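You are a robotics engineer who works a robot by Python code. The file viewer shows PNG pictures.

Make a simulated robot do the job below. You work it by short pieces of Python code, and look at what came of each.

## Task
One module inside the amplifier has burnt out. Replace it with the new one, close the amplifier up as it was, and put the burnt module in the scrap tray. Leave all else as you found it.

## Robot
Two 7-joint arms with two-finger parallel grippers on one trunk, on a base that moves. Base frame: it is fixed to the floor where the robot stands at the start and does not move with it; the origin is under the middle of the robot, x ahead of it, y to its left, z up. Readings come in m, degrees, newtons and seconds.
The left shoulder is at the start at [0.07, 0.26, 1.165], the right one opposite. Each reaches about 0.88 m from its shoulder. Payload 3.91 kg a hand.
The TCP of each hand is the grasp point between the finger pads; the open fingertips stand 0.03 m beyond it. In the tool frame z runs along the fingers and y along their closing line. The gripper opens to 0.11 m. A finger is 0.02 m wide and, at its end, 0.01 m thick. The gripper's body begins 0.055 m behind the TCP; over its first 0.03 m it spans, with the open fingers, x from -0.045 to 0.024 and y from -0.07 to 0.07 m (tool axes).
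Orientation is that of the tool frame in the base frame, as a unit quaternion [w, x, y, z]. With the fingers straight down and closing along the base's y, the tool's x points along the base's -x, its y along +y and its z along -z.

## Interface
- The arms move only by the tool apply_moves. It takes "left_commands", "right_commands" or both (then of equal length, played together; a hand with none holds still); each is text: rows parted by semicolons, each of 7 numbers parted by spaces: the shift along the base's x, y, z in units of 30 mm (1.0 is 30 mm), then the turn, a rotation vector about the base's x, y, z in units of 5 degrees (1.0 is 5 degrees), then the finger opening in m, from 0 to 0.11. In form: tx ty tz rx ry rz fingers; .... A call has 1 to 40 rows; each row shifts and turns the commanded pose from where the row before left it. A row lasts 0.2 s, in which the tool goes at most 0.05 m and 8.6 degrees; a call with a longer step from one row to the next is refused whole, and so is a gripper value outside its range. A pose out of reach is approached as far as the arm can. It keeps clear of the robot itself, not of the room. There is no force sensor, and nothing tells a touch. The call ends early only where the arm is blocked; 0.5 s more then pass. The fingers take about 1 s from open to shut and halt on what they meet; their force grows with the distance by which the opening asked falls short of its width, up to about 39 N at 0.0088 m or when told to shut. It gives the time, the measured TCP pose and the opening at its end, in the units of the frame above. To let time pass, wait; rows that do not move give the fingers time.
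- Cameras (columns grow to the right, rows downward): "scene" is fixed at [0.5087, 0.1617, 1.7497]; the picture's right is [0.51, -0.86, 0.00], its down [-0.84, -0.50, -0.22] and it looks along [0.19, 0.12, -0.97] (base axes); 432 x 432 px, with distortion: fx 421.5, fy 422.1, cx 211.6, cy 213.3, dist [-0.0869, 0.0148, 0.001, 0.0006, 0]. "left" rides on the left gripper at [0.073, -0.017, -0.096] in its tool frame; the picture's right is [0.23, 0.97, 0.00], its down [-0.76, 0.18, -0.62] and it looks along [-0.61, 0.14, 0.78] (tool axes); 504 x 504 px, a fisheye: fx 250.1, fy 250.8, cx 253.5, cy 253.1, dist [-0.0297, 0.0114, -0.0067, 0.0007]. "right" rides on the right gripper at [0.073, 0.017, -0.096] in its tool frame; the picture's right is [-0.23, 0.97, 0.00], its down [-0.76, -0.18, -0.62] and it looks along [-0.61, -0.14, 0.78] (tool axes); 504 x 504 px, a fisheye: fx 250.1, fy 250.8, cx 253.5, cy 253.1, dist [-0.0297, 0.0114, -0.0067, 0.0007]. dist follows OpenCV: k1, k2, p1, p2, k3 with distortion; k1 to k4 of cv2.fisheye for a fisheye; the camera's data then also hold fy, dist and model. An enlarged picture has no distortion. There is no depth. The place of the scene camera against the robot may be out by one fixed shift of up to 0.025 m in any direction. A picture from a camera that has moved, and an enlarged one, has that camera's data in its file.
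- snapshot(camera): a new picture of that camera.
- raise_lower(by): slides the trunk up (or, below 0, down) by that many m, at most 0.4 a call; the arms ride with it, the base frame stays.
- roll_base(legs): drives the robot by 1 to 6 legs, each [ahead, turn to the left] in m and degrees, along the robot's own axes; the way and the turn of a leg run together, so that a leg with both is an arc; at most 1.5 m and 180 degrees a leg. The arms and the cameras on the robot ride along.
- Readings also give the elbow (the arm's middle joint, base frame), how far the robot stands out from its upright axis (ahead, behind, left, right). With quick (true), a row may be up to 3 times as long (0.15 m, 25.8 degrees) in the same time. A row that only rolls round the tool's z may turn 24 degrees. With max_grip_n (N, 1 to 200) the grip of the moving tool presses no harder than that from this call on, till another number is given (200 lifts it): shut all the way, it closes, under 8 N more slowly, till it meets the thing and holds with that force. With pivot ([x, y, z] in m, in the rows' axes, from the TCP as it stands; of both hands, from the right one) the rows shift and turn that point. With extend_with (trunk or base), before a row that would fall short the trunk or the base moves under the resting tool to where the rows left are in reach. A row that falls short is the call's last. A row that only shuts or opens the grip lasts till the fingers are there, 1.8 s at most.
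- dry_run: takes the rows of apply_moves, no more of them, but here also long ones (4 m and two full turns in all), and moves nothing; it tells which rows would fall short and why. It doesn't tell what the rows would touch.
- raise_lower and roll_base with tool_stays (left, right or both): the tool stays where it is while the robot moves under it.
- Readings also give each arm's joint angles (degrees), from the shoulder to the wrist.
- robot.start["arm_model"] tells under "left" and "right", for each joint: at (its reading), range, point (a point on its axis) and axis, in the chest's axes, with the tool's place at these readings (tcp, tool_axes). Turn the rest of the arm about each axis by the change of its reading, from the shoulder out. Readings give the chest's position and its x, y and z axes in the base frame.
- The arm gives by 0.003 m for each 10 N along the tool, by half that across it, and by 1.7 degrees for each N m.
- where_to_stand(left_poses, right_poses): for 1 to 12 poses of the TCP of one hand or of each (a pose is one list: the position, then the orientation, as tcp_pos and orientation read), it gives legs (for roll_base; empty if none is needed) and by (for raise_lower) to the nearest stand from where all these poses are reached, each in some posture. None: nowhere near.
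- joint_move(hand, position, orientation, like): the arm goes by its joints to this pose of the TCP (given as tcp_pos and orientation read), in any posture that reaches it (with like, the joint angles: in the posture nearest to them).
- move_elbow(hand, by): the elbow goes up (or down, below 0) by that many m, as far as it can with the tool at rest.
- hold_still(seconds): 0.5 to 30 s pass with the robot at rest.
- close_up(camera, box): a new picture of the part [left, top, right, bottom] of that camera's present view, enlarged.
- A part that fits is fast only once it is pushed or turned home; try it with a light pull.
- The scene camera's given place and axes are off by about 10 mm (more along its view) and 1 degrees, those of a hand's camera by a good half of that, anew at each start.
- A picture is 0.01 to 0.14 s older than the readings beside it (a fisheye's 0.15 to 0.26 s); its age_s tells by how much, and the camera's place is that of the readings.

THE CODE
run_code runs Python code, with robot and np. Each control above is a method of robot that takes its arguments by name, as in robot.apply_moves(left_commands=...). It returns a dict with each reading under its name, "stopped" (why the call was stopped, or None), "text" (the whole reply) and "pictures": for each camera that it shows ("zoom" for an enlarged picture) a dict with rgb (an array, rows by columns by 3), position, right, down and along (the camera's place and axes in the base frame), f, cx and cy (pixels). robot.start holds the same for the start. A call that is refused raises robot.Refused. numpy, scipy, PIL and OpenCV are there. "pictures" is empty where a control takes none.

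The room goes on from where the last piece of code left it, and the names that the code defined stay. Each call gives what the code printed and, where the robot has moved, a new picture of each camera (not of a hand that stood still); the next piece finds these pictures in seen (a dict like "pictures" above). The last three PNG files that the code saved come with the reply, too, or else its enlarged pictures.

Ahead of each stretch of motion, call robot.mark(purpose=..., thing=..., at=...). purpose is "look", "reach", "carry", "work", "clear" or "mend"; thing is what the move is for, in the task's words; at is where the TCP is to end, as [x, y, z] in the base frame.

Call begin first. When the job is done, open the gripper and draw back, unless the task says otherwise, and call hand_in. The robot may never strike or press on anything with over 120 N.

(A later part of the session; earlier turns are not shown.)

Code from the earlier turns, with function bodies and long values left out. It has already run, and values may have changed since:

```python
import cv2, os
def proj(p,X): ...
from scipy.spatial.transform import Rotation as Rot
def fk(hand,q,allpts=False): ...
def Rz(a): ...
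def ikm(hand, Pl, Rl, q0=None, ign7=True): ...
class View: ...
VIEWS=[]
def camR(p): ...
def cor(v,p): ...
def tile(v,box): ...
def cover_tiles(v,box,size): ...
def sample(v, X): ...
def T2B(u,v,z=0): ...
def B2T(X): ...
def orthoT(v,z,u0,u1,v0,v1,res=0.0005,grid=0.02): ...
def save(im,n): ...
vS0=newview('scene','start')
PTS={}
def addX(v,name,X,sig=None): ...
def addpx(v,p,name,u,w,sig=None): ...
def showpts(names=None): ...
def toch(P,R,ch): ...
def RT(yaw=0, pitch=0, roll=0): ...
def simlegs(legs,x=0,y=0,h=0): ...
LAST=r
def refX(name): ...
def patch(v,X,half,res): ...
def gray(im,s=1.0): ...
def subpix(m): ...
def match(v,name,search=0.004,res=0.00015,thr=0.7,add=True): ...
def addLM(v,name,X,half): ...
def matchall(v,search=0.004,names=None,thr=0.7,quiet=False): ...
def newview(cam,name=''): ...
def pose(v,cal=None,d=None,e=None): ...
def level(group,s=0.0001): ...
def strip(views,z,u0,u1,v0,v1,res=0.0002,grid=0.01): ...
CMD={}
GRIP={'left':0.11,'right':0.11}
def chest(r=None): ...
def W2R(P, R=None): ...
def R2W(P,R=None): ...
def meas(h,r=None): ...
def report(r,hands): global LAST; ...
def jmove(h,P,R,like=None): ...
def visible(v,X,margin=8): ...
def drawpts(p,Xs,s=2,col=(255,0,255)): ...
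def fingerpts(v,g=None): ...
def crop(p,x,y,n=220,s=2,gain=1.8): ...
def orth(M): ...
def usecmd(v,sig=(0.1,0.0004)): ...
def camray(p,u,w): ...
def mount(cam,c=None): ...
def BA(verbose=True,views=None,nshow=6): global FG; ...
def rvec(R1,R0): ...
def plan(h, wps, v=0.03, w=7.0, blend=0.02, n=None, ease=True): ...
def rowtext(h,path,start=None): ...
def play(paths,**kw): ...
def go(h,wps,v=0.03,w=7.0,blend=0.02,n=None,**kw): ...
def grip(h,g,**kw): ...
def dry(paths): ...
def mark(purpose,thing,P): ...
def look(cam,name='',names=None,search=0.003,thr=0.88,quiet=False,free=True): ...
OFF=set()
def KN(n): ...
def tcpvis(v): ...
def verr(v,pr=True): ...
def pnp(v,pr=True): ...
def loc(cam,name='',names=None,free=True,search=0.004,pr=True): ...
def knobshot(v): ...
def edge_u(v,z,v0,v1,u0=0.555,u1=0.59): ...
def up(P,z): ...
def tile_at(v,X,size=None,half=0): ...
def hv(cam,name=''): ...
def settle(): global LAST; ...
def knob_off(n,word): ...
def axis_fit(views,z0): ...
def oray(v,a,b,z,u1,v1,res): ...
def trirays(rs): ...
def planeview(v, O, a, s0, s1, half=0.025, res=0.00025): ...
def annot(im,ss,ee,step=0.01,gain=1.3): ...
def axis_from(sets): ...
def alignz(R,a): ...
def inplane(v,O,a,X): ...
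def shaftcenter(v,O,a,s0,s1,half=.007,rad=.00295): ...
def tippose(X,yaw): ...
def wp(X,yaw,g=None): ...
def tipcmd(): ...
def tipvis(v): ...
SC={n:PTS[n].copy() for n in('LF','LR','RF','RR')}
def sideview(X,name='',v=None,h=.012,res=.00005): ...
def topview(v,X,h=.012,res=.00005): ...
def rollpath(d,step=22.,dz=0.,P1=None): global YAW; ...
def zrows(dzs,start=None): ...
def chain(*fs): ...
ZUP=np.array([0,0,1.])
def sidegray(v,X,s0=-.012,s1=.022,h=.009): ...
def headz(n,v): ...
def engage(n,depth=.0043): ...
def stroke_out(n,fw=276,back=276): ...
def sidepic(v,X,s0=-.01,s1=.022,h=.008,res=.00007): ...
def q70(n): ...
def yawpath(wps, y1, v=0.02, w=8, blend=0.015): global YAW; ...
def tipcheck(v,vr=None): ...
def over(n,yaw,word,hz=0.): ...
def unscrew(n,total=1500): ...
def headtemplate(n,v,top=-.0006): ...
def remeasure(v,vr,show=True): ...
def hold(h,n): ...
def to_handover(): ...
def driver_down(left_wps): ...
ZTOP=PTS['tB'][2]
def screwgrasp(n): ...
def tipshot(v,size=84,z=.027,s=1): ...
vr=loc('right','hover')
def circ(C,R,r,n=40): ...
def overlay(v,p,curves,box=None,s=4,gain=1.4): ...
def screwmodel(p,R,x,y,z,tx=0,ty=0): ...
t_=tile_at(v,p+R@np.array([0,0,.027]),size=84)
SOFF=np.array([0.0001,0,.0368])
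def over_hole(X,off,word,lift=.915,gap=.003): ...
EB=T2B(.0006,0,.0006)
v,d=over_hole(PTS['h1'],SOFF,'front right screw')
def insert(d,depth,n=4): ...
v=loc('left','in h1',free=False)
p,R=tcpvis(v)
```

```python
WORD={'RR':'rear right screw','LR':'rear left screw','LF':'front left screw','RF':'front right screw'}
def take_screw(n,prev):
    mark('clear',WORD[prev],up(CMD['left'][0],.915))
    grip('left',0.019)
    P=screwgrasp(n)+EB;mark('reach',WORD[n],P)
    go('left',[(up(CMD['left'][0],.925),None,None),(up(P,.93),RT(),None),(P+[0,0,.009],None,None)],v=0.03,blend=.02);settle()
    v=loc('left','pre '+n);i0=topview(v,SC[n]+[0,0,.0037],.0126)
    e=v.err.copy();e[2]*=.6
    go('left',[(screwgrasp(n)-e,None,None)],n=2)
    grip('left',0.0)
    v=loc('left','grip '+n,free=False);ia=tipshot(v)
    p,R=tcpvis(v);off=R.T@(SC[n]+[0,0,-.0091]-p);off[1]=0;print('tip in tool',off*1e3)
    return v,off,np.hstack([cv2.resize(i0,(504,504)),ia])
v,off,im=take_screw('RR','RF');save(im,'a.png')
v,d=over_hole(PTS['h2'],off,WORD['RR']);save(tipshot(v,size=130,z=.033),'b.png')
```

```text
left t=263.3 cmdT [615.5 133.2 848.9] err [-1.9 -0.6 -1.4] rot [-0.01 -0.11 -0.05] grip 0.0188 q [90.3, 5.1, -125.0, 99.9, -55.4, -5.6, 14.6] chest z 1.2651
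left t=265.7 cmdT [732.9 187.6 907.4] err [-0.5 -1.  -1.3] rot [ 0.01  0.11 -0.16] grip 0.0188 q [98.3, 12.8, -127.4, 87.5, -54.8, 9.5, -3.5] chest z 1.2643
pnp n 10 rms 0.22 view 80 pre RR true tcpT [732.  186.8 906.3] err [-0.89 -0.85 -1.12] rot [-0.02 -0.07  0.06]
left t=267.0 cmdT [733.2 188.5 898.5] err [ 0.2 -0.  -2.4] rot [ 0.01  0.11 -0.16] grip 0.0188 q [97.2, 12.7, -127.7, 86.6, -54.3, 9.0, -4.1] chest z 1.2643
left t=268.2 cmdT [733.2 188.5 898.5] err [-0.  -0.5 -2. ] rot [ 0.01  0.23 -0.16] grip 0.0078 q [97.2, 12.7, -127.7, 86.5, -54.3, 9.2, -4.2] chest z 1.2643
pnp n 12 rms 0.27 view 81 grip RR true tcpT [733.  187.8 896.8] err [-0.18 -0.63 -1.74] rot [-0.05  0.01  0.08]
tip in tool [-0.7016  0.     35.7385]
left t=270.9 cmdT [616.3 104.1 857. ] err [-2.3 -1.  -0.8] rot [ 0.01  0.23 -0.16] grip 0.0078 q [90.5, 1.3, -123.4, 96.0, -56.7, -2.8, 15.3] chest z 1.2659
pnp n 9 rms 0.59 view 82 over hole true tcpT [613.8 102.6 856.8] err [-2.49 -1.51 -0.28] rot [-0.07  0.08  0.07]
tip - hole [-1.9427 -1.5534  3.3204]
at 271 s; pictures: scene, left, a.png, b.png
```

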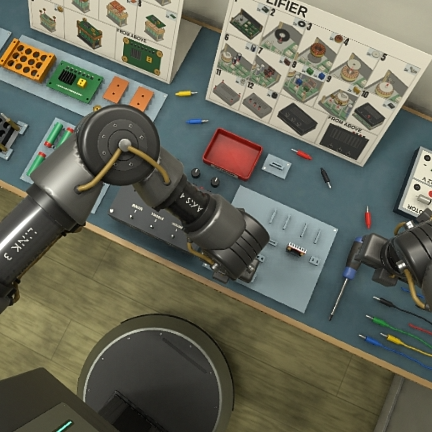

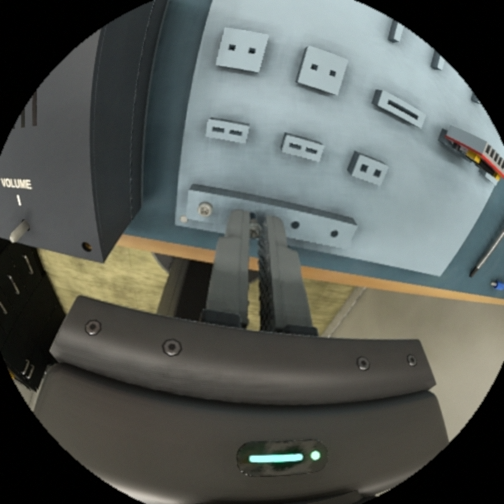

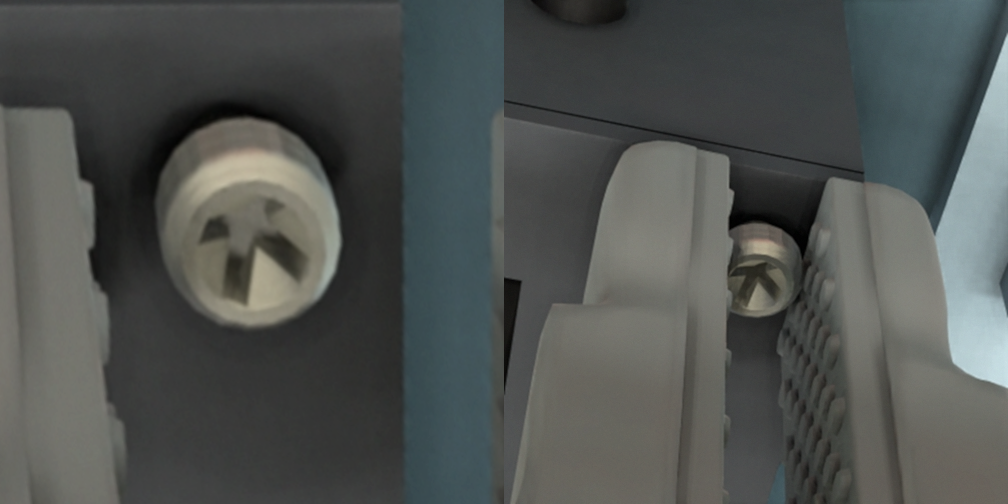

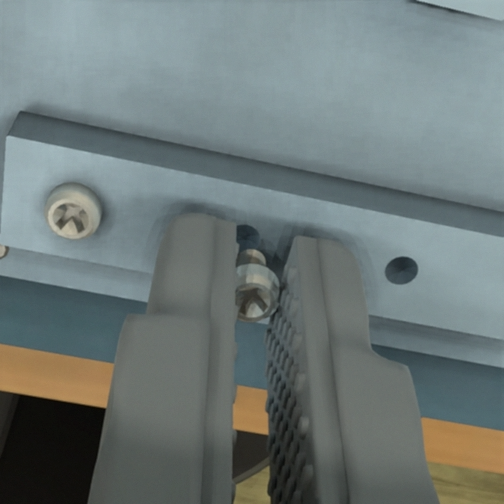

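```python
def rack_in(d,off,hole):
    insert(d,off[2]-.0300)
    v=loc('left','in '+hole,free=False);p,R=tcpvis(v);e=B2T(p+R@off-PTS[hole]);print('tip - hole',e*1e3)
    return e,tipshot(v)
e,im=rack_in(d,off,'h2');save(im,'a.png')
```

```text
left t=272.6 cmdT [618.2 105.7 848. ] err [-2.  -0.2 -0.5] rot [-0.1   0.24 -0.16] grip 0.0078 q [89.4, 1.5, -124.0, 95.0, -56.1, -3.3, 14.1] chest z 1.2659
pnp n 9 rms 0.34 view 83 in h2 true tcpT [616.2 105.1 847.5] err [-2.02 -0.56 -0.5 ] rot [-0.09  0.04  0.02]
tip - hole [ 0.4967  0.9311 -5.9618]
at 273 s; pictures: scene, left, a.png
```

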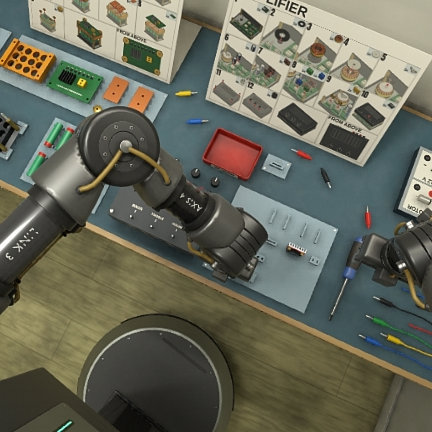

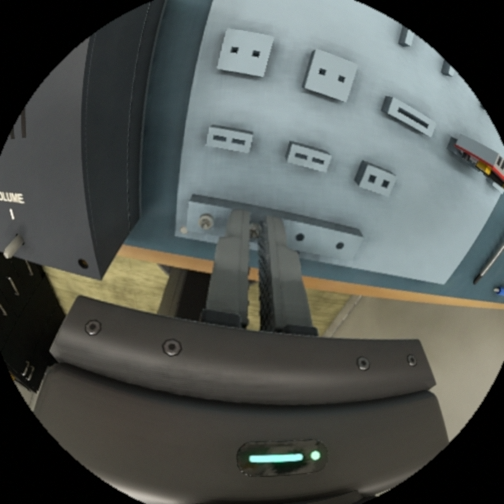

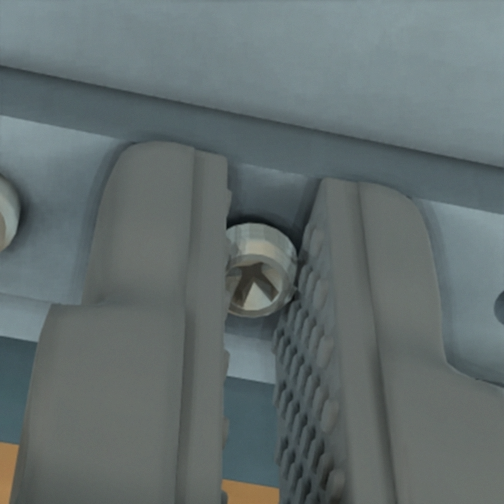

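```python
EB=T2B(.001,.0006,.0008)
v,off,im=take_screw('LR','RR');save(im,'a.png')
v,d=over_hole(PTS['h3'],off,WORD['LR'],lift=.925);ib=tipshot(v,size=130,z=.033)
d[:2]*=.7
e,im=rack_in(d,off,'h3');save(np.hstack([ib,im]),'b.png')
```

```text
left t=273.8 cmdT [618.2 105.7 848. ] err [-1.9  1.1 -1.6] rot [-0.1   0.24 -0.05] grip 0.0188 q [89.4, 1.6, -124.0, 95.2, -56.1, -3.4, 14.1] chest z 1.2659
left t=278.0 cmdT [732.2 380.1 907.6] err [-0.2 -1.5  0.6] rot [-0.1   0.24 -0.05] grip 0.0188 q [98.5, 40.4, -125.6, 97.9, -59.4, 2.5, -22.4] chest z 1.2646
pnp n 5 rms 0.44 view 84 pre LR true tcpT [732.5 378.9 908. ] err [ 0.25 -1.23  0.4 ] rot [-0.03  0.13  0.08]
left t=279.3 cmdT [731.  380.8 897.6] err [-0.8 -1.   0. ] rot [-0.1   0.24 -0.05] grip 0.0188 q [97.1, 40.3, -125.7, 97.6, -58.5, 1.6, -22.6] chest z 1.2646
left t=280.5 cmdT [731.  380.8 897.6] err [-0.5 -1.2 -0.9] rot [-0.1   0.24 -0.05] grip 0.008 q [97.2, 40.4, -125.6, 97.5, -58.6, 1.7, -22.6] chest z 1.2646
pnp n 3 rms 0.14 view 85 grip LR true tcpT [730.7 379.8 898.4] err [-0.28 -0.96  0.85] rot [-0.05  0.04  0.03]
tip in tool [ 0.5621  0.     37.4433]
left t=284.7 cmdT [615.4  76.7 859. ] err [-2.6 -2.  -3.7] rot [0.13 0.22 0.07] grip 0.0077 q [87.6, -0.8, -117.3, 91.0, -62.7, -2.8, 13.2] chest z 1.2632
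pnp n 6 rms 0.64 view 86 over hole true tcpT [614.   75.  858.1] err [-1.47 -1.71 -0.9 ] rot [-0.28  0.15  0.06]
tip - hole [-0.5742 -1.2909  2.899 ]
left t=286.5 cmdT [615.8  77.6 848.6] err [-0.6 -1.3 -1.4] rot [0.01 0.11 0.07] grip 0.0077 q [86.5, -0.7, -117.9, 90.2, -62.1, -3.5, 12.4] chest z 1.2632
pnp n 6 rms 0.41 view 87 in h3 true tcpT [614.2  76.6 848. ] err [-1.65 -1.02 -0.59] rot [-0.12  0.04  0.03]
tip - hole [-0.2762  0.4117 -7.1305]
at 287 s; pictures: scene, left, a.png, b.png
```

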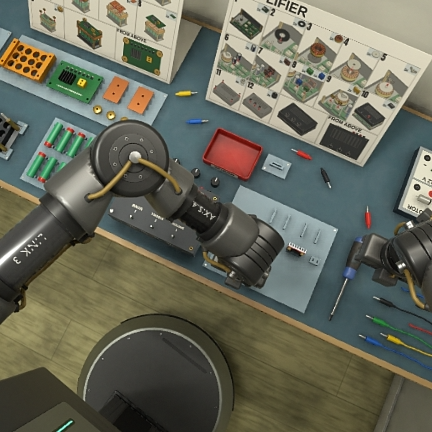

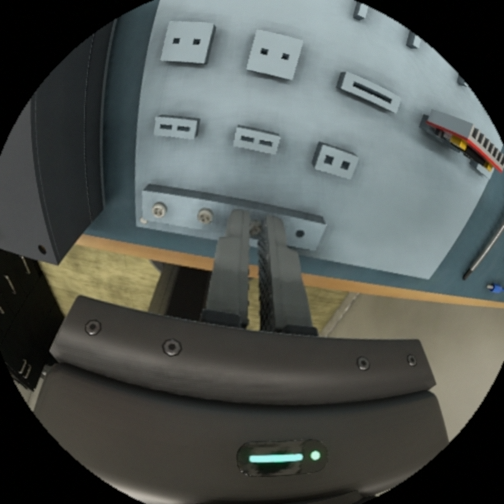

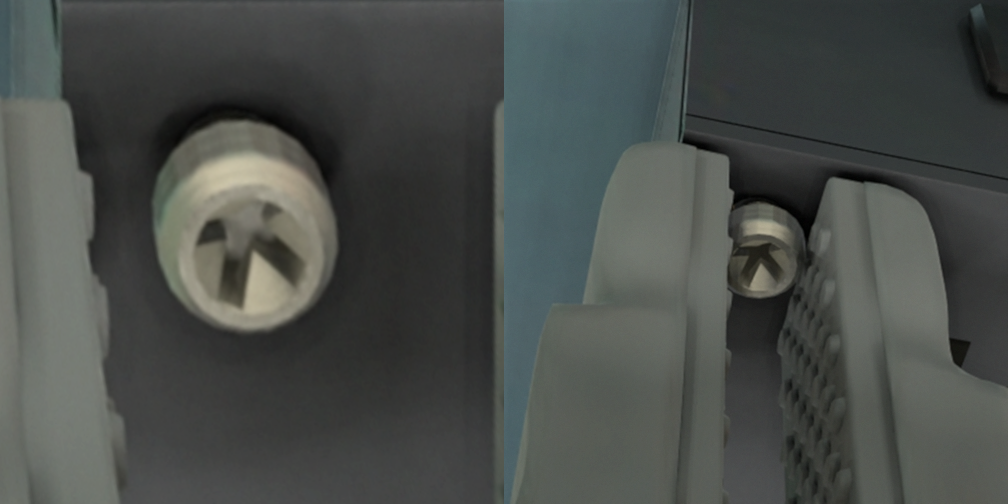

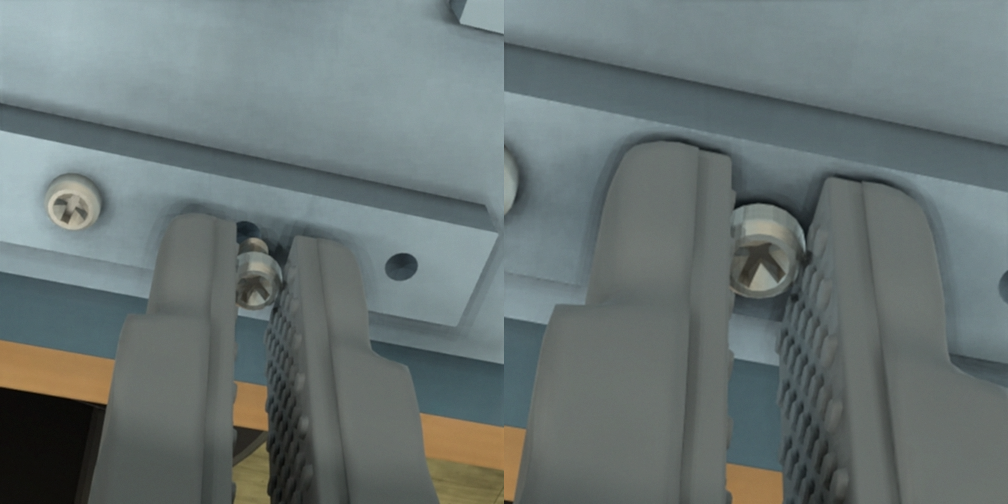

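```python
v,off,im=take_screw('LF','LR');save(im,'a.png')
v,d=over_hole(PTS['h4'],off,WORD['LF'],lift=.93);ib=tipshot(v,size=130,z=.033)
d[:2]*=.7
e,im=rack_in(d,off,'h4');save(np.hstack([ib,im]),'b.png')
```

```text
left t=287.6 cmdT [615.8  77.6 848.6] err [-0.6 -1.4 -1.5] rot [0.01 0.11 0.07] grip 0.0189 q [86.5, -0.7, -117.9, 90.2, -62.1, -3.5, 12.4] chest z 1.2632
left t=291.3 cmdT [610.6 379.3 907.6] err [-0.9 -0.4 -1. ] rot [0.01 0.11 0.07] grip 0.0189 q [96.4, 47.1, -123.1, 125.0, -63.7, -12.0, -4.8] chest z 1.2654
pnp n 8 rms 0.28 view 88 pre LF true tcpT [610.  378.6 907. ] err [-0.51 -0.71 -0.59] rot [-0.07  0.08  0.04]
left t=292.6 cmdT [610.1 379.4 898.2] err [-1.  -1.3 -0.1] rot [0.12 0.11 0.07] grip 0.0189 q [96.8, 46.4, -125.2, 124.7, -61.9, -12.5, -4.9] chest z 1.2615
left t=293.7 cmdT [610.1 379.4 898.2] err [-1.3 -0.9 -0.5] rot [0.01 0.11 0.07] grip 0.0082 q [96.7, 46.5, -125.1, 124.7, -61.9, -12.5, -5.0] chest z 1.2615
pnp n 8 rms 0.25 view 89 grip LF true tcpT [609. 379. 898.] err [-1.1  -0.42 -0.17] rot [-0.09  0.09  0.05]
tip in tool [ 0.6478  0.     36.963 ]
left t=298.2 cmdT [615.5  48.8 858.5] err [-1.2 -0.6 -1.1] rot [0.01 0.23 0.07] grip 0.0081 q [88.2, -4.8, -118.0, 86.7, -62.0, -0.2, 13.4] chest z 1.2609
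pnp n 5 rms 0.60 view 90 over hole true tcpT [613.8  48.7 859. ] err [-1.69 -0.13  0.49] rot [-0.08  0.41  0.1 ]
tip - hole [-0.9549  0.4215  4.2843]
left t=299.9 cmdT [616.2  48.5 847.2] err [-2.1 -0.9 -0.6] rot [0.01 0.23 0.07] grip 0.0081 q [86.9, -5.1, -118.7, 85.2, -61.3, -0.7, 12.4] chest z 1.2609
pnp n 5 rms 0.31 view 91 in h4 true tcpT [614.7  48.8 847.1] err [-1.45  0.27 -0.12] rot [-0.19  0.04  0.07]
tip - hole [ 0.1927  0.453  -7.5713]
at 300 s; pictures: scene, left, a.png, b.png
```

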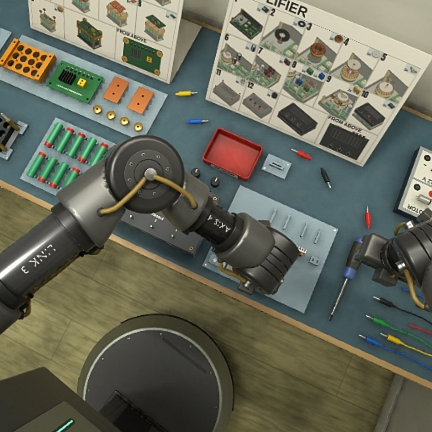

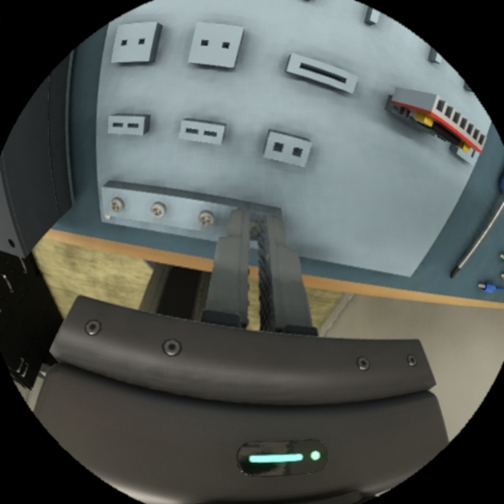

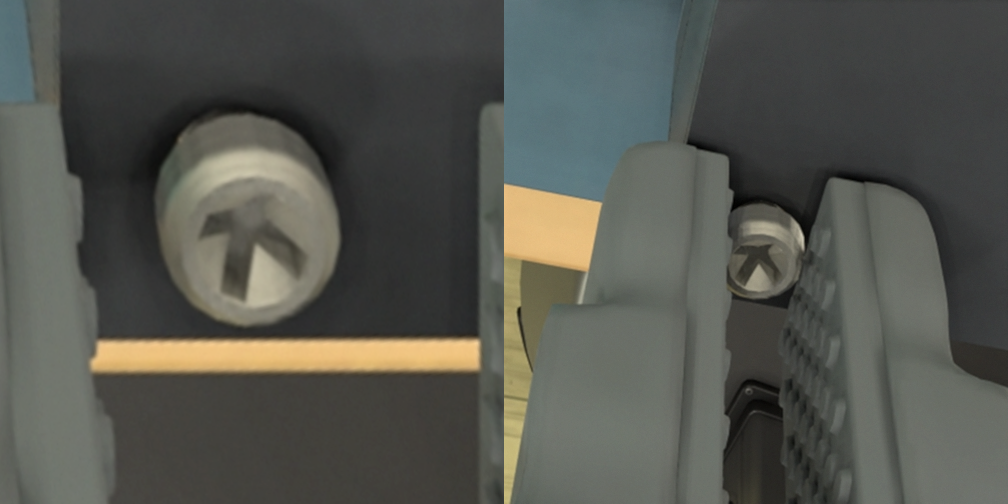

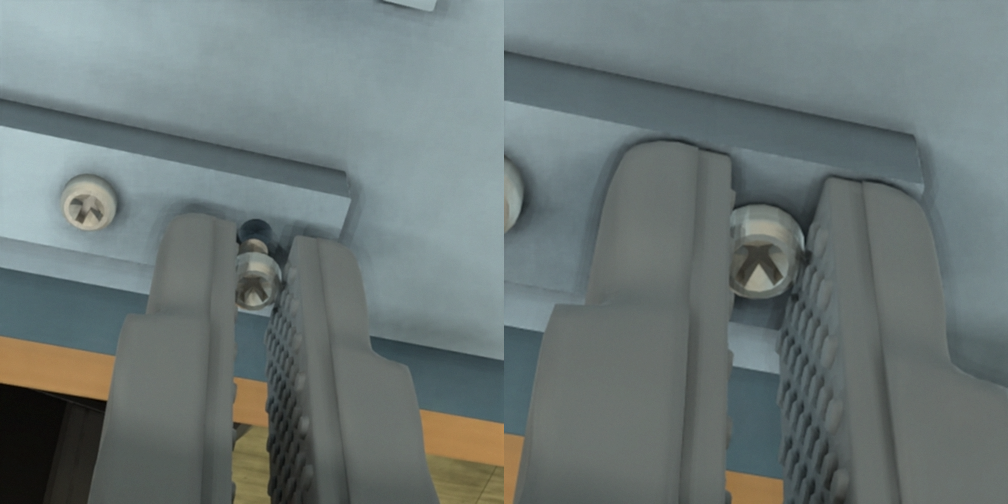

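```python
def wallview(v,O,e1,e2,a0,a1,b0,b1,res=.0002,gain=2.2):
    aa=np.arange(a0,a1,res);bb=np.arange(b1,b0,-res);X=np.array(O)+aa[None,:,None]*e1+bb[:,None,None]*e2
    im=np.clip(sample(v,X)*float(gain),0,255).astype(np.uint8)
    for b in np.arange(np.ceil(b0/.01)*.01,b1,.01):
        r=int(round((b1-b)/res));cv2.putText(im,'%.0f'%(b*1e3),(2,r+4),0,.35,(255,255,0),1)
        for a in np.arange(np.ceil(a0/.01)*.01,a1,.01):
            c=int(round((a-a0)/res));cv2.circle(im,(c,r),1,(255,0,255),-1)
            if b<b0+.0101: cv2.putText(im,'%.0f'%(a*1e3),(c-10,im.shape[0]-3),0,.35,(255,255,0),1)
    return im
U,V=T2B(1,0,0),T2B(0,1,0)
vS6=newview('scene','screws out');cover_tiles(vS6,[100,145,230,265],72)
save(orthoT(vS0,ZTOP,0.59,0.755,0.165,0.40,0.0002,0.01),'a.png')
for u_ in (.61,.67,.73): tile_at(vr,T2B(u_,.178,.83))
v7=VIEWS[61]
print(v7.cam,v7.name)
save(np.vstack([wallview(w,T2B(0,.1785,0),U,ZUP,.58,.77,.795,.88) for w in (vr,v7)]),'b.png')
```

```text
right side
at 300 s; pictures: a.png, b.png
```

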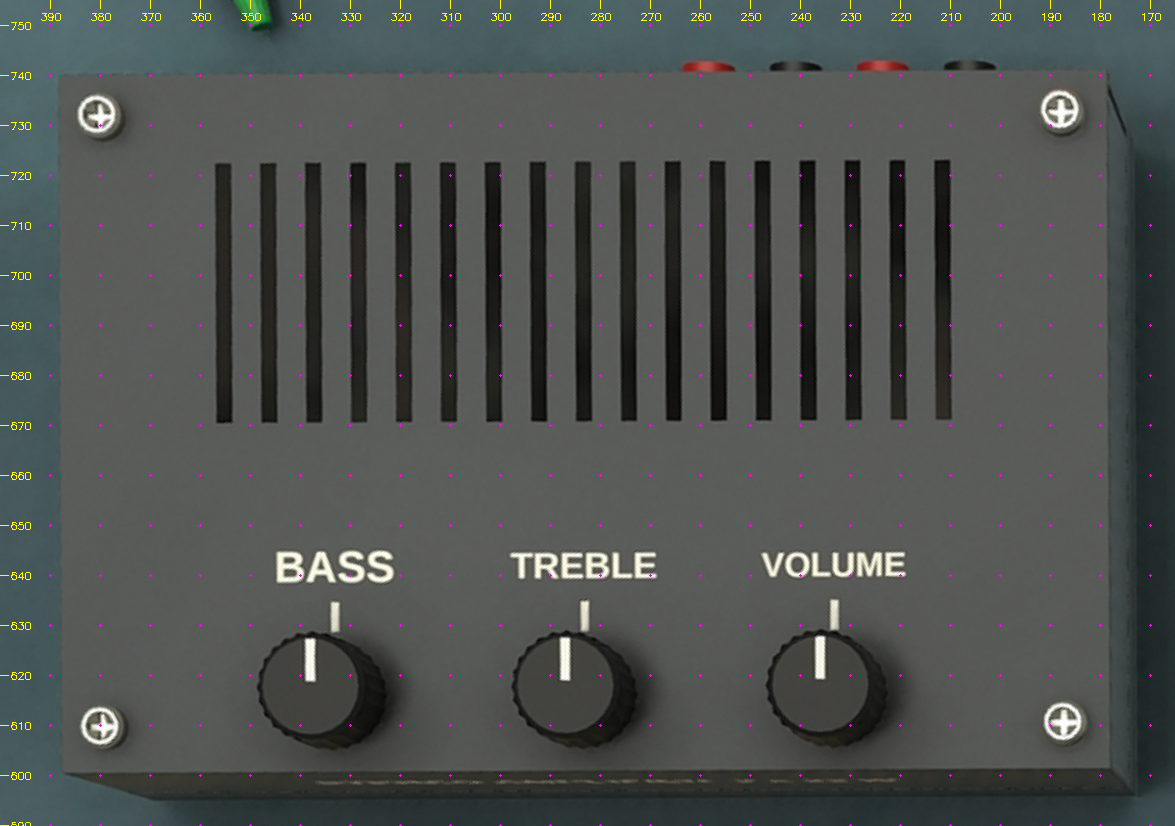

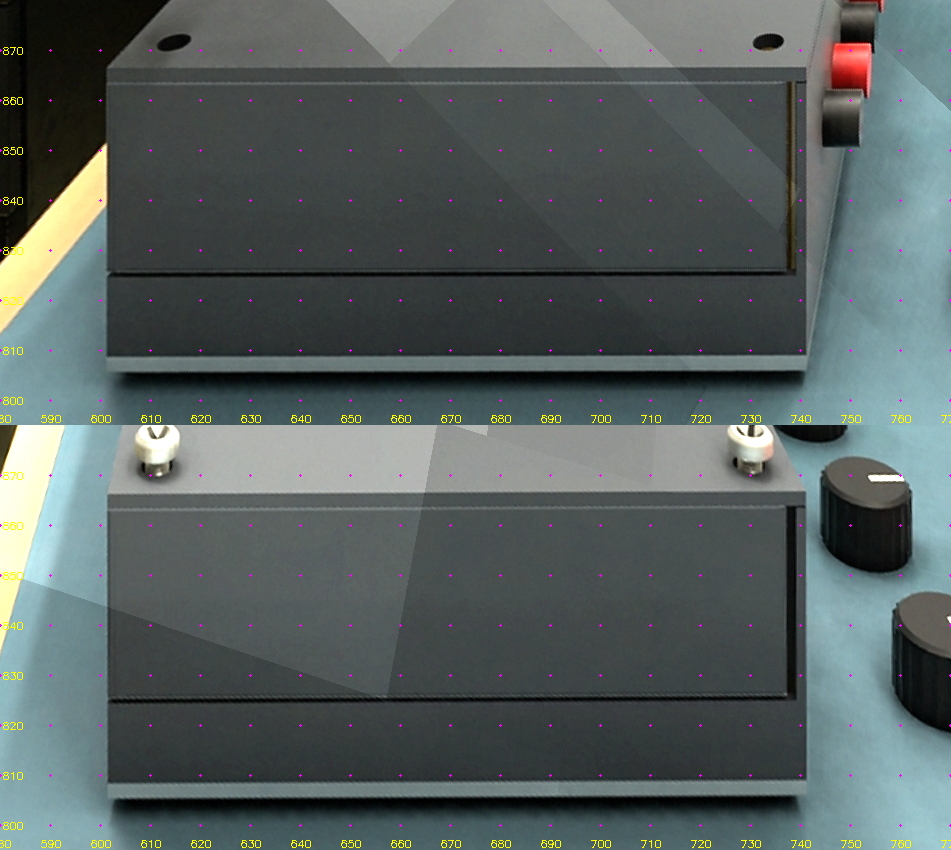

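```python
CW=.210
def coverhand(h,C,tilt,sq=0.,yaw=0.,depth=.02):
    # C: centre of the cover's top face (world). The fingers' inner side edges touch the end wall 'depth' under the top; sq>0 presses in
    s=1 if h=='left' else -1;Q=Rz(yaw)
    R=Q@Rot.from_rotvec(U*np.radians(-s*tilt)).as_matrix()@RT(90*s)
    E=np.array(C)+Q@(V*s*(CW/2-sq)+U*UG)-[0,0,depth]
    return E-R@np.array([-.0097,0,.029]),R
UG=-.004
C0=T2B(.671,.283,ZTOP);CP=T2B(.805,.013,.8085+.0411)
P,R=coverhand('left',C0,15);print(B2T(R[:,2]),B2T(R[:,0]),B2T(P))
ch0=chest()
for dh in (0,5,10):
 for cz in (1.265,1.19):
  ch=(ch0[0],ch0[1],cz,ch0[3]+dh);print('heading+',dh,cz)
  for h,ts in (('left',(8,15,25)),('right',(15,25,35))):
    for t in ts:
        o=[]
        for C in (C0,C0+[0,0,.07],CP+[0,0,.085],CP):
            q,m,e=ikm(h,*toch(*coverhand(h,C,t),ch),q0=np.array([100,15,-120,90,-60,10,80.]),ign7=False);o.append('%3.0f'%m if e<3e-4 else '  x')
        print('  ',h,t,o)
  q,m,e=ikm('left',*toch(T2B(.712,-.025,.87),RT(),ch));print('   left new module',q.round(),round(m),round(e,4))
```

```text
[-0.     -0.2588 -0.9659] [ 0.      0.9659 -0.2588] [0.667  0.4049 0.8723]
heading+ 0 1.265
   left 8 [' 28', ' 24', ' 26', ' 28']
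   left 15 [' 32', ' 27', ' 31', ' 32']
   left 25 [' 38', ' 32', ' 36', ' 39']
   right 15 [' 13', ' 14', ' 21', '  7']
   right 25 [' 20', ' 21', ' 23', '  9']
   right 35 [' 25', ' 27', ' 23', '  7']
   left new module [  85.  -22. -125.   39.  -64.   22.  -11.] 1 0.0
heading+ 0 1.19
   left 8 [' 23', ' 20', ' 25', ' 27']
   left 15 [' 27', ' 23', ' 29', ' 31']
   left 25 [' 32', ' 27', ' 35', ' 37']
   right 15 [' 14', ' 14', ' 21', ' 20']
   right 25 [' 21', ' 21', ' 24', ' 22']
   right 35 [' 27', ' 28', ' 27', ' 21']
   left new module [  94.  -18. -121.   50.  -67.   24.   -7.] 5 0.0
heading+ 5 1.265
   left 8 [' 28', ' 25', ' 23', ' 19']
   left 15 [' 32', ' 28', ' 29', ' 26']
   left 25 [' 38', ' 33', ' 36', ' 33']
   right 15 [' 19', ' 20', ' 26', ' 26']
   right 25 [' 26', ' 27', ' 30', ' 27']
   right 35 [' 32', ' 34', ' 32', ' 24']
   left new module [  82.  -23. -115.   37.  -67.   12.  -19.] 0 0.0178
heading+ 5 1.19
   left 8 [' 25', ' 22', ' 23', ' 22']
   left 15 [' 28', ' 25', ' 29', ' 28']
   left 25 [' 33', ' 29', ' 35', ' 36']
   right 15 [' 20', ' 20', ' 24', ' 27']
   right 25 [' 27', ' 28', ' 28', ' 30']
   right 35 [' 34', ' 34', ' 31', ' 32']
   left new module [  92.  -23. -115.   43.  -70.   19.  -14.] 0 0.0112
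heading+ 10 1.265
   left 8 [' 28', ' 26', ' 12', '  7']
   left 15 [' 32', ' 29', ' 19', ' 14']
   left 25 [' 37', ' 34', ' 27', ' 23']
   right 15 [' 26', ' 26', ' 27', ' 30']
   right 25 [' 33', ' 34', ' 32', ' 33']
   right 35 [' 39', ' 40', ' 35', ' 35']
   left new module [ 63. -23. -51.  30. -75. -52. -57.] 0 0.0368
heading+ 10 1.19
   left 8 [' 26', ' 24', ' 14', ' 12']
   left 15 [' 29', ' 27', ' 20', ' 19']
   left 25 [' 33', ' 31', ' 29', ' 27']
   right 15 [' 26', ' 27', ' 25', ' 28']
   right 25 [' 34', ' 34', ' 29', ' 32']
   right 35 [' 41', ' 41', ' 33', ' 35']
   left new module [  88.  -23. -102.   44.  -73.    6.  -20.] 0 0.0319
at 300 s; pictures: none, as the robot has not moved
```

```python
TL=20
mark('clear',WORD['LF'],up(CMD['left'][0],.92))
grip('left',0.019,max_grip_n=200)
tg={h:coverhand(h,C0+[0,0,.115],TL,sq=-.008) for h in('left','right')}
pl=plan('left',[(up(CMD['left'][0],.93),None,.019),(T2B(.64,.2,.99),RT(40),.06),tg['left']+(.09,)],v=0.035,blend=.04)
pr=plan('right',[(T2B(.70,-.08,.99),RT(-30),.07),tg['right']+(.09,)],v=0.035,blend=.04,n=len(pl)-2);pr=hold('right',2)+pr
dry({'left':pl,'right':pr})
print(min(np.linalg.norm(a[0]-b[0]) for a,b in zip(pl,pr)))
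mark('reach','cover',tg['left'][0]-[0,0,.075])
play({'left':pl,'right':pr})
z0=LAST['chest position'][2]
r=robot.raise_lower(by=-0.075)
for h in CMD: CMD[h]=(CMD[h][0]-[0,0,.075],CMD[h][1])
report(r,['left','right']);settle()
vl=loc('left','over cover');vr=loc('right','over cover')
```

```text
left t=301.7 cmdT [616.2  48.5 847.2] err [-2.  -0.4 -1. ] rot [0.01 0.23 0.07] grip 0.0187 q [86.9, -5.0, -118.8, 85.3, -61.3, -0.7, 12.3] chest z 1.2609
every row is in reach
0.22833568630013903
left t=306.9 cmdT [667.  415.  985.7] err [-2.8  0.5 -2.9] rot [ 0.03  0.1  -0.05] grip 0.09 q [98.4, 66.8, -108.8, 116.1, -61.3, 8.1, 61.0] chest z 1.2657
right t=306.9 cmdT [667.  151.  985.7] err [-0.2 -1.1  0.4] rot [-0.01 -0.09 -0.13] grip 0.0894 q [87.7, -3.0, -92.2, 78.6, -68.7, 4.9, 70.7] chest z 1.2657
left t=308.4 cmdT [667.  415.  910.7] err [-2.  -0.9 -2.8] rot [ 0.03  0.1  -0.05] grip 0.09 q [100.4, 66.6, -110.8, 116.3, -60.8, 8.6, 61.4] chest z 1.1876
right t=308.4 cmdT [667.  151.  910.7] err [-1.5 -1.1  1.6] rot [-0.01 -0.09 -0.13] grip 0.0894 q [88.5, -2.9, -92.7, 79.1, -68.3, 5.6, 71.4] chest z 1.1876
drop (93, 'v4') 6.1
pnp n 5 rms 0.91 view 93 over cover true tcpT [665.6 414.2 908.5] err [-1.39 -0.87 -2.17] rot [0.27 0.37 0.02]
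pnp n 9 rms 0.62 view 94 over cover true tcpT [666.  150.6 912.9] err [-1.   -0.41  2.19] rot [ 0.03  0.05 -0.11]
at 309 s; pictures: scene, right, left, 1073_zoom.png, 1074_zoom.png, 1075_zoom.png
```

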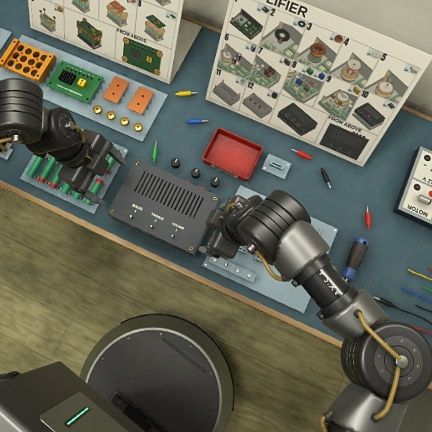

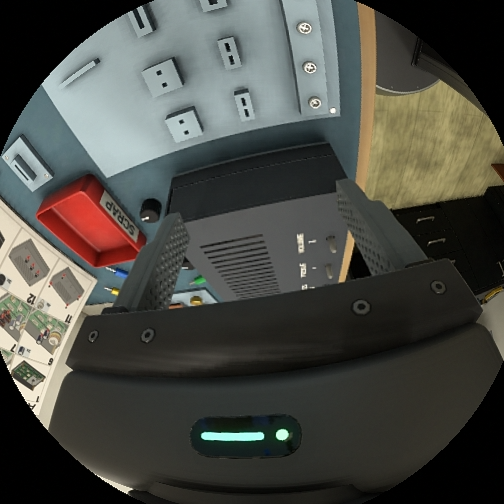

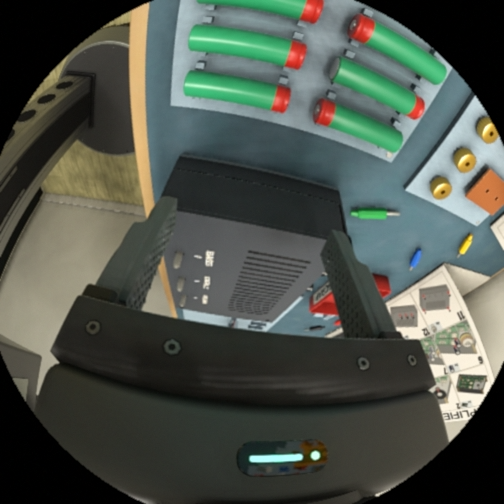

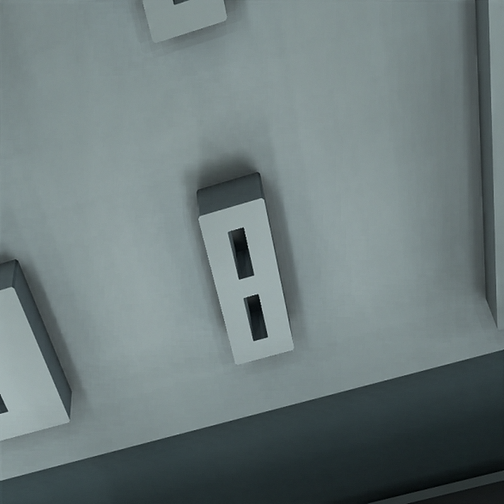

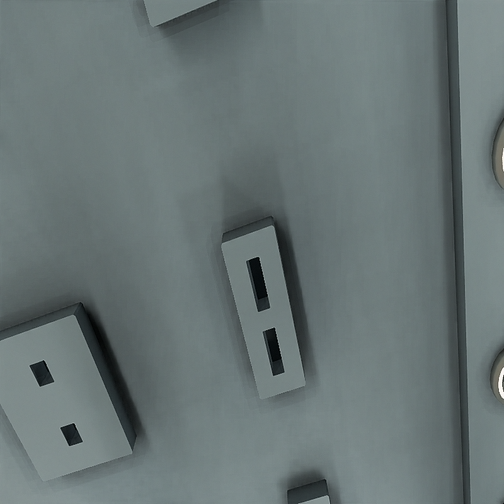

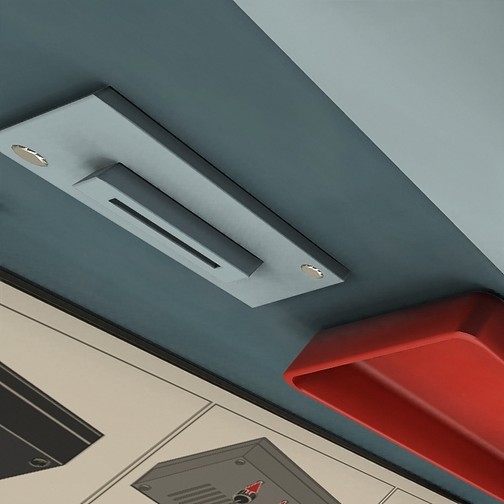

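```python
OFF|={'h1','h2','h3','h4'}
EH={'left':vl.err.copy(),'right':vr.err.copy()}
def both(C,sq,yaw=0.,**kw):
    return {h:(lambda t:(t[0]-EH[h],t[1],None))(coverhand(h,C,TL,sq,yaw)) for h in('left','right')}
def goboth(seq,n=None,v=0.02,blend=.015):
    W={h:[s[h] for s in seq] for h in('left','right')}
    if n is None: n=max(len(plan(h,W[h],v=v,blend=blend)) for h in W)
    return play({h:plan(h,W[h],v=v,blend=blend,n=n) for h in W})
t=both(C0,-.004);mark('reach','cover',t['left'][0])
goboth([both(C0+[0,0,.012],-.007),t],v=0.015);settle()
vl=loc('left','beside cover');vr=loc('right','beside cover')
def walltiles(v,s,C=None,zs=(.855,.815)):
    C=C0 if C is None else C
    for du in (-.06,0,.06):
        for z in zs: tile_at(v,up(C+V*s*CW/2+U*du,z),size=130)
walltiles(vl,1);walltiles(vr,-1)
save(np.vstack([wallview(vl,T2B(0,.388,0),U,ZUP,.58,.77,.795,.88),wallview(vr,T2B(0,.178,0),U,ZUP,.58,.77,.795,.88)]),'a.png')
```

```text
left t=310.3 cmdT [668.4 411.9 872.9] err [-2.7  0.6 -2.5] rot [ 0.03  0.1  -0.05] grip 0.09 q [94.9, 65.4, -111.7, 113.9, -56.4, 5.4, 58.9] chest z 1.1875
right t=310.3 cmdT [668.  155.4 868.5] err [-1.9 -1.2  1.1] rot [-0.01 -0.09 -0.13] grip 0.0894 q [84.4, -4.1, -95.2, 75.7, -65.4, 3.2, 68.2] chest z 1.1875
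pnp n 3 rms 0.39 view 95 beside cover true tcpT [667.1 411.8 871.5] err [-1.31 -0.12 -1.32] rot [ 0.33  0.28 -0.27]
pnp n 7 rms 0.35 view 96 beside cover true tcpT [667.1 154.2 870.3] err [-0.93 -1.15  1.83] rot [ 0.15  0.09 -0.07]
at 311 s; pictures: scene, right, left, a.png
```

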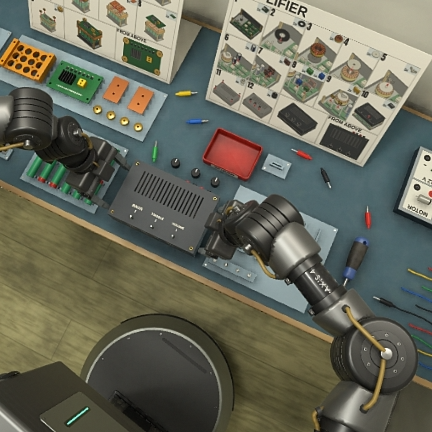

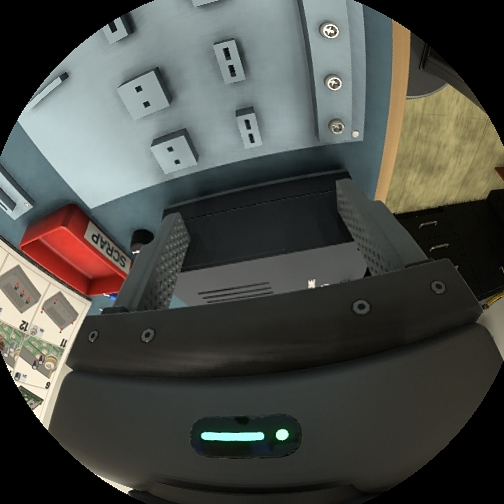

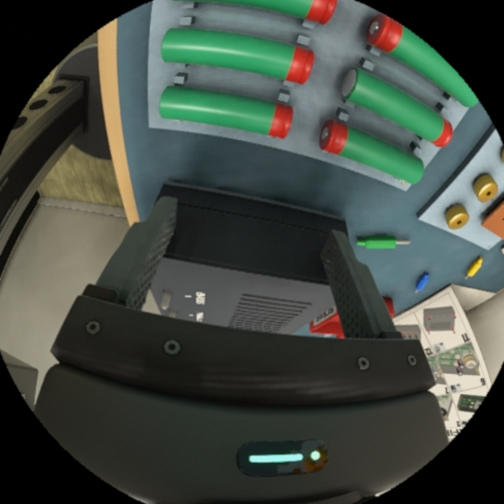

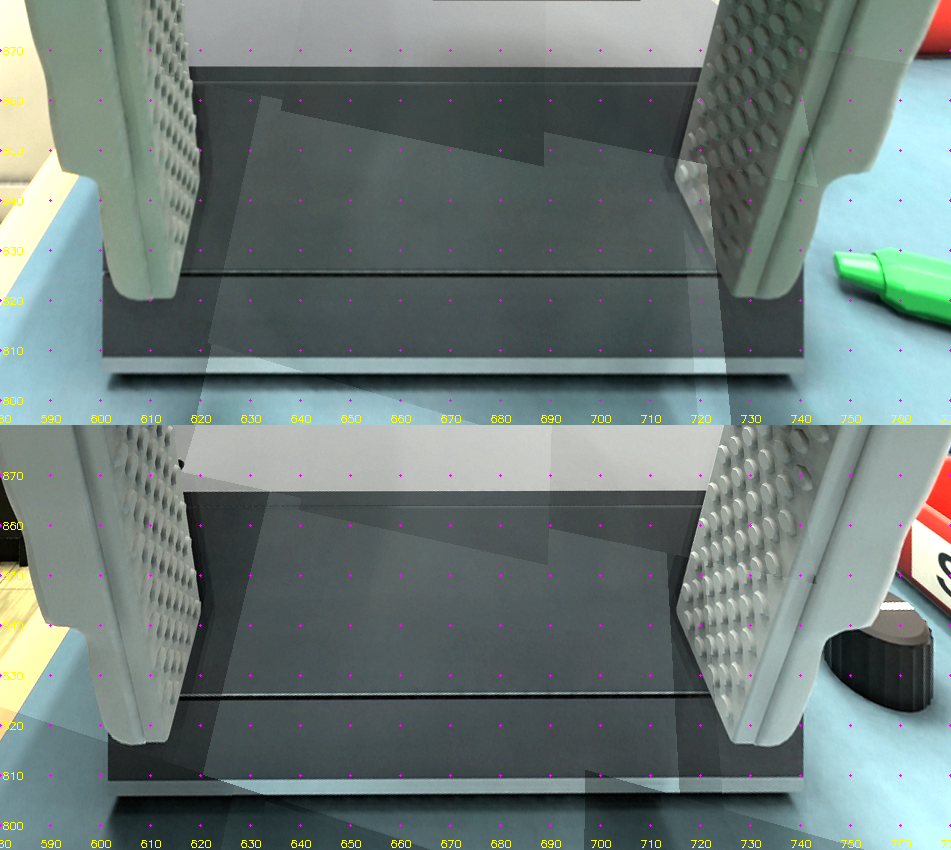

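```python
EH={'left':T2B(-.0013,-.0002,-.0012),'right':T2B(-.0009,-.0008,.0015)}
SQ=.004
t=both(C0,SQ);mark('work','cover',t['left'][0])
goboth([t],n=4);settle()
vl=loc('left','squeeze',free=False);vr=loc('right','squeeze',free=False)
t=both(C0+[0,0,.006],SQ);mark('carry','cover',t['left'][0])
goboth([t],n=4);settle()
AMPLM=['tB','tT','tV','v1','v2','v3','v4'];OFF|=set(AMPLM)
vl=loc('left','lift6',free=False);vr=loc('right','lift6',free=False)
walltiles(vl,1);walltiles(vr,-1)
save(np.vstack([wallview(vl,T2B(0,.388,0),U,ZUP,.58,.77,.795,.88),wallview(vr,T2B(0,.178,0),U,ZUP,.58,.77,.795,.88)]),'a.png')
```

```text
left t=311.8 cmdT [668.3 403.2 871.9] err [-3.1  3.8 -4.4] rot [0.69 0.24 0.  ] grip 0.09 q [94.6, 64.3, -111.5, 114.0, -56.8, 4.8, 60.0] chest z 1.1875
right t=311.8 cmdT [667.9 163.8 869.2] err [-0.2 -5.4 -0.8] rot [-0.66  0.1  -0.02] grip 0.0898 q [84.6, -5.2, -95.4, 74.6, -65.9, 3.3, 68.3] chest z 1.1875
pnp n 0 rms 0.00 view 97 squeeze true tcpT [668.3 403.2 871.9] err [0. 0. 0.] rot [0. 0. 0.]
pnp n 2 rms 0.33 view 98 squeeze true tcpT [667.9 160.6 869.8] err [ 0.05 -3.18  0.58] rot [-0.15 -0.22 -0.18]
left t=313.6 cmdT [668.3 403.2 877.9] err [-3.4  3.7 -4.1] rot [0.85 0.23 0.  ] grip 0.09 q [95.2, 64.6, -111.1, 114.6, -57.5, 5.0, 60.5] chest z 1.1875
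right t=313.6 cmdT [667.9 163.8 875.2] err [-0.  -3.4  1. ] rot [-0.83  0.12 -0.1 ] grip 0.0894 q [85.2, -5.2, -94.9, 75.0, -66.6, 3.6, 68.8] chest z 1.1875
pnp n 0 rms 0.00 view 99 lift6 true tcpT [668.3 403.2 877.9] err [0. 0. 0.] rot [-0.  0.  0.]
pnp n 0 rms 0.00 view 100 lift6 true tcpT [667.9 163.8 875.2] err [ 0. -0.  0.] rot [-0.  0.  0.]
at 314 s; pictures: scene, right, left, a.png
```

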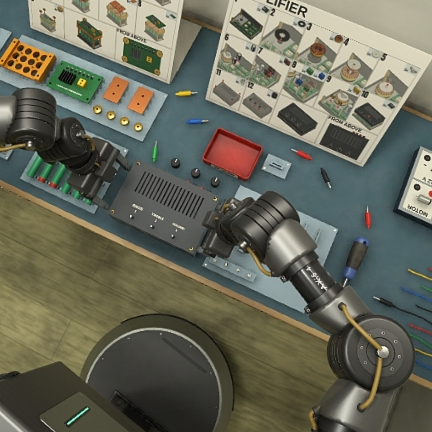

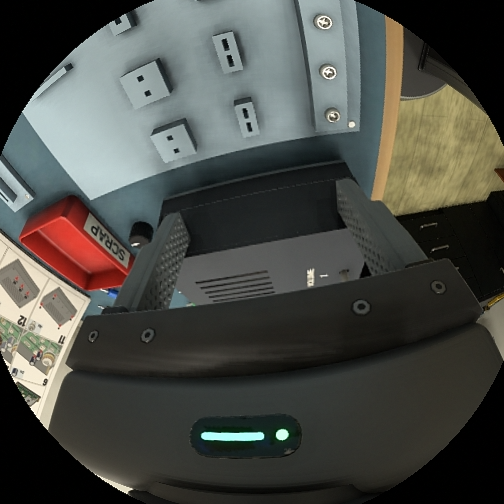

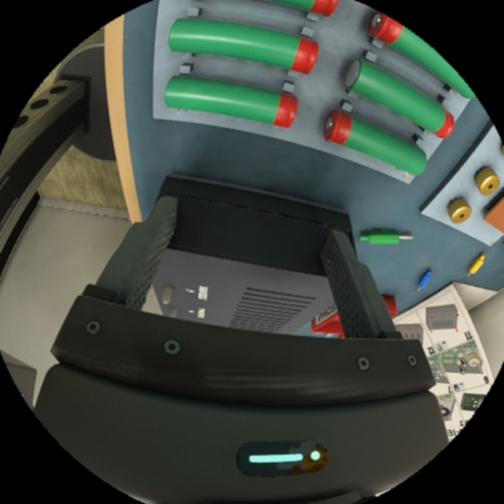

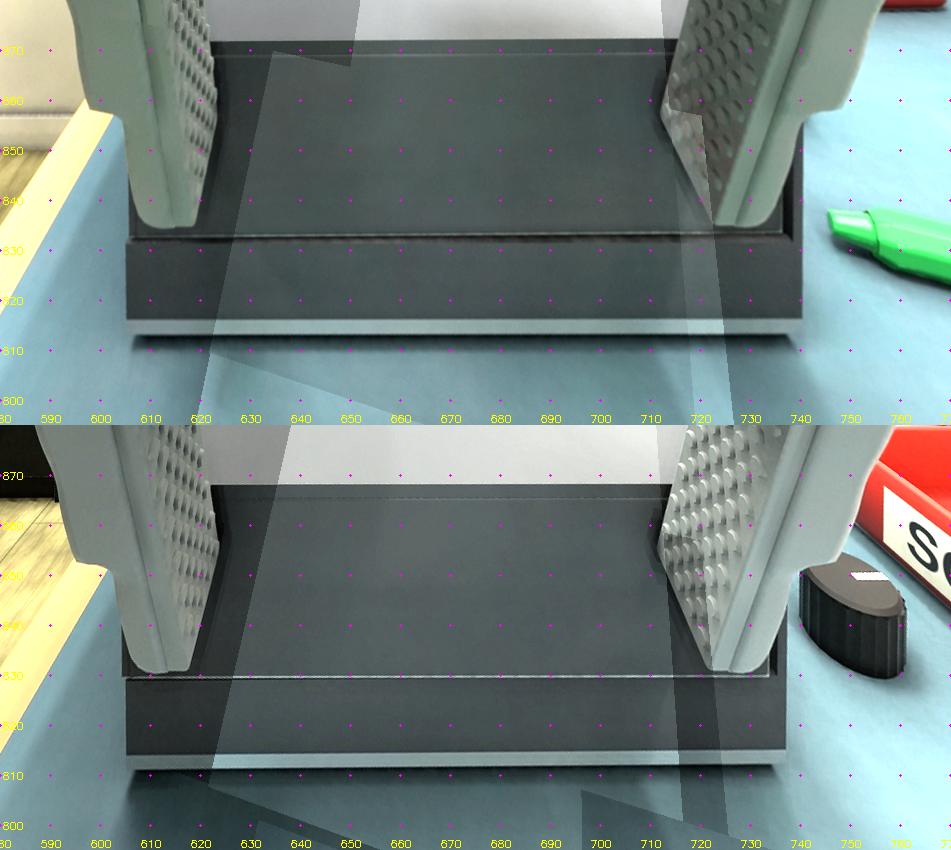

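```python
ch=chest()
def fkw(h,q):
    p,R=fk(h,np.array(q));C=Rz(ch[3]);return C@p+np.array(ch[:3]),C@R
for h,ids in (('left',(93,95,97,99)),('right',(94,96,98,100))):
    for i in ids:
        w=VIEWS[i];p,R=fkw(h,w.q)
        print(h,w.name,'FK-cmd',(B2T(p-w.cmd[0])*1e3).round(1),np.degrees(B2T(rvec(R,w.cmd[1]))).round(2),'read-cmd',(B2T(w.meas[0]-w.cmd[0])*1e3).round(1),np.degrees(B2T(rvec(w.meas[1],w.cmd[1]))).round(2))
# true camera poses from static marks with a wide search
for w in (VIEWS[98],VIEWS[100]):
    w.sig=(1.5,.005);matchall(w,0.008,[n for n in ['c1','c2','f1','f2','rl','pin1','pin3'] ],0.85);pnp(w)
```

```text
left over cover FK-cmd [-3.2 -1.1 -2.9] [ 0.06  0.05 -0.06] read-cmd [-1.7 -0.8 -3.2] [ 0.03  0.1  -0.05]
left beside cover FK-cmd [-3.5  0.8 -3. ] [0.17 0.14 0.05] read-cmd [-2.5  0.6 -2.7] [ 0.03  0.1  -0.05]
left squeeze FK-cmd [-3.4  3.8 -3. ] [0.78 0.31 0.02] read-cmd [-3.1  3.8 -4.4] [ 0.86  0.39 -0.03]
left lift6 FK-cmd [-4.   3.2 -3.5] [ 0.79  0.17 -0.11] read-cmd [-3.3  3.7 -4.1] [ 0.86  0.39 -0.03]
right over cover FK-cmd [-2.4 -1.   1.6] [-0.06  0.02 -0.12] read-cmd [-1.3 -0.9  1.1] [-0.01 -0.09 -0.13]
right beside cover FK-cmd [-2.  -1.8  1.3] [ 0.   -0.03 -0.05] read-cmd [-1.9 -1.3  1.3] [-0.01 -0.09 -0.13]
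right squeeze FK-cmd [-1.8 -5.7  0.4] [-0.73  0.11 -0.02] read-cmd [-0.2 -5.3 -0.8] [-0.93  0.03 -0.04]
right lift6 FK-cmd [-2.4 -5.   1.2] [-0.79  0.07  0.06] read-cmd [-0.  -3.4  1. ] [-0.83  0.12 -0.1 ]
98 right c1 0.98 (0.1,1.7); c2 0.97 (-0.0,1.9); f1 0.96 (0.6,1.6); f2 0.95 (0.5,2.0); rl 0.52 (-6.7,3.4); pin1 0.97 (1.3,1.7); pin3 0.43 (-6.9,-7.8)
pnp n 7 rms 1.44 view 98 squeeze true tcpT [667.4 158.4 871. ] err [-0.5  -5.34  1.8 ] rot [-0.33 -0.07 -0.06]
100 right c1 0.98 (0.0,4.6); c2 0.97 (-0.1,5.3); f1 0.95 (0.8,4.7); f2 0.95 (0.9,5.2); rl 0.14 (3.4,0.5); pin1 0.97 (1.9,4.5); pin3 0.39 (-2.6,-0.6)
pnp n 5 rms 0.34 view 100 lift6 true tcpT [667.  158.7 877.1] err [-0.88 -5.06  1.94] rot [-0.69  0.04 -0.06]
at 314 s; pictures: none, as the robot has not moved
```

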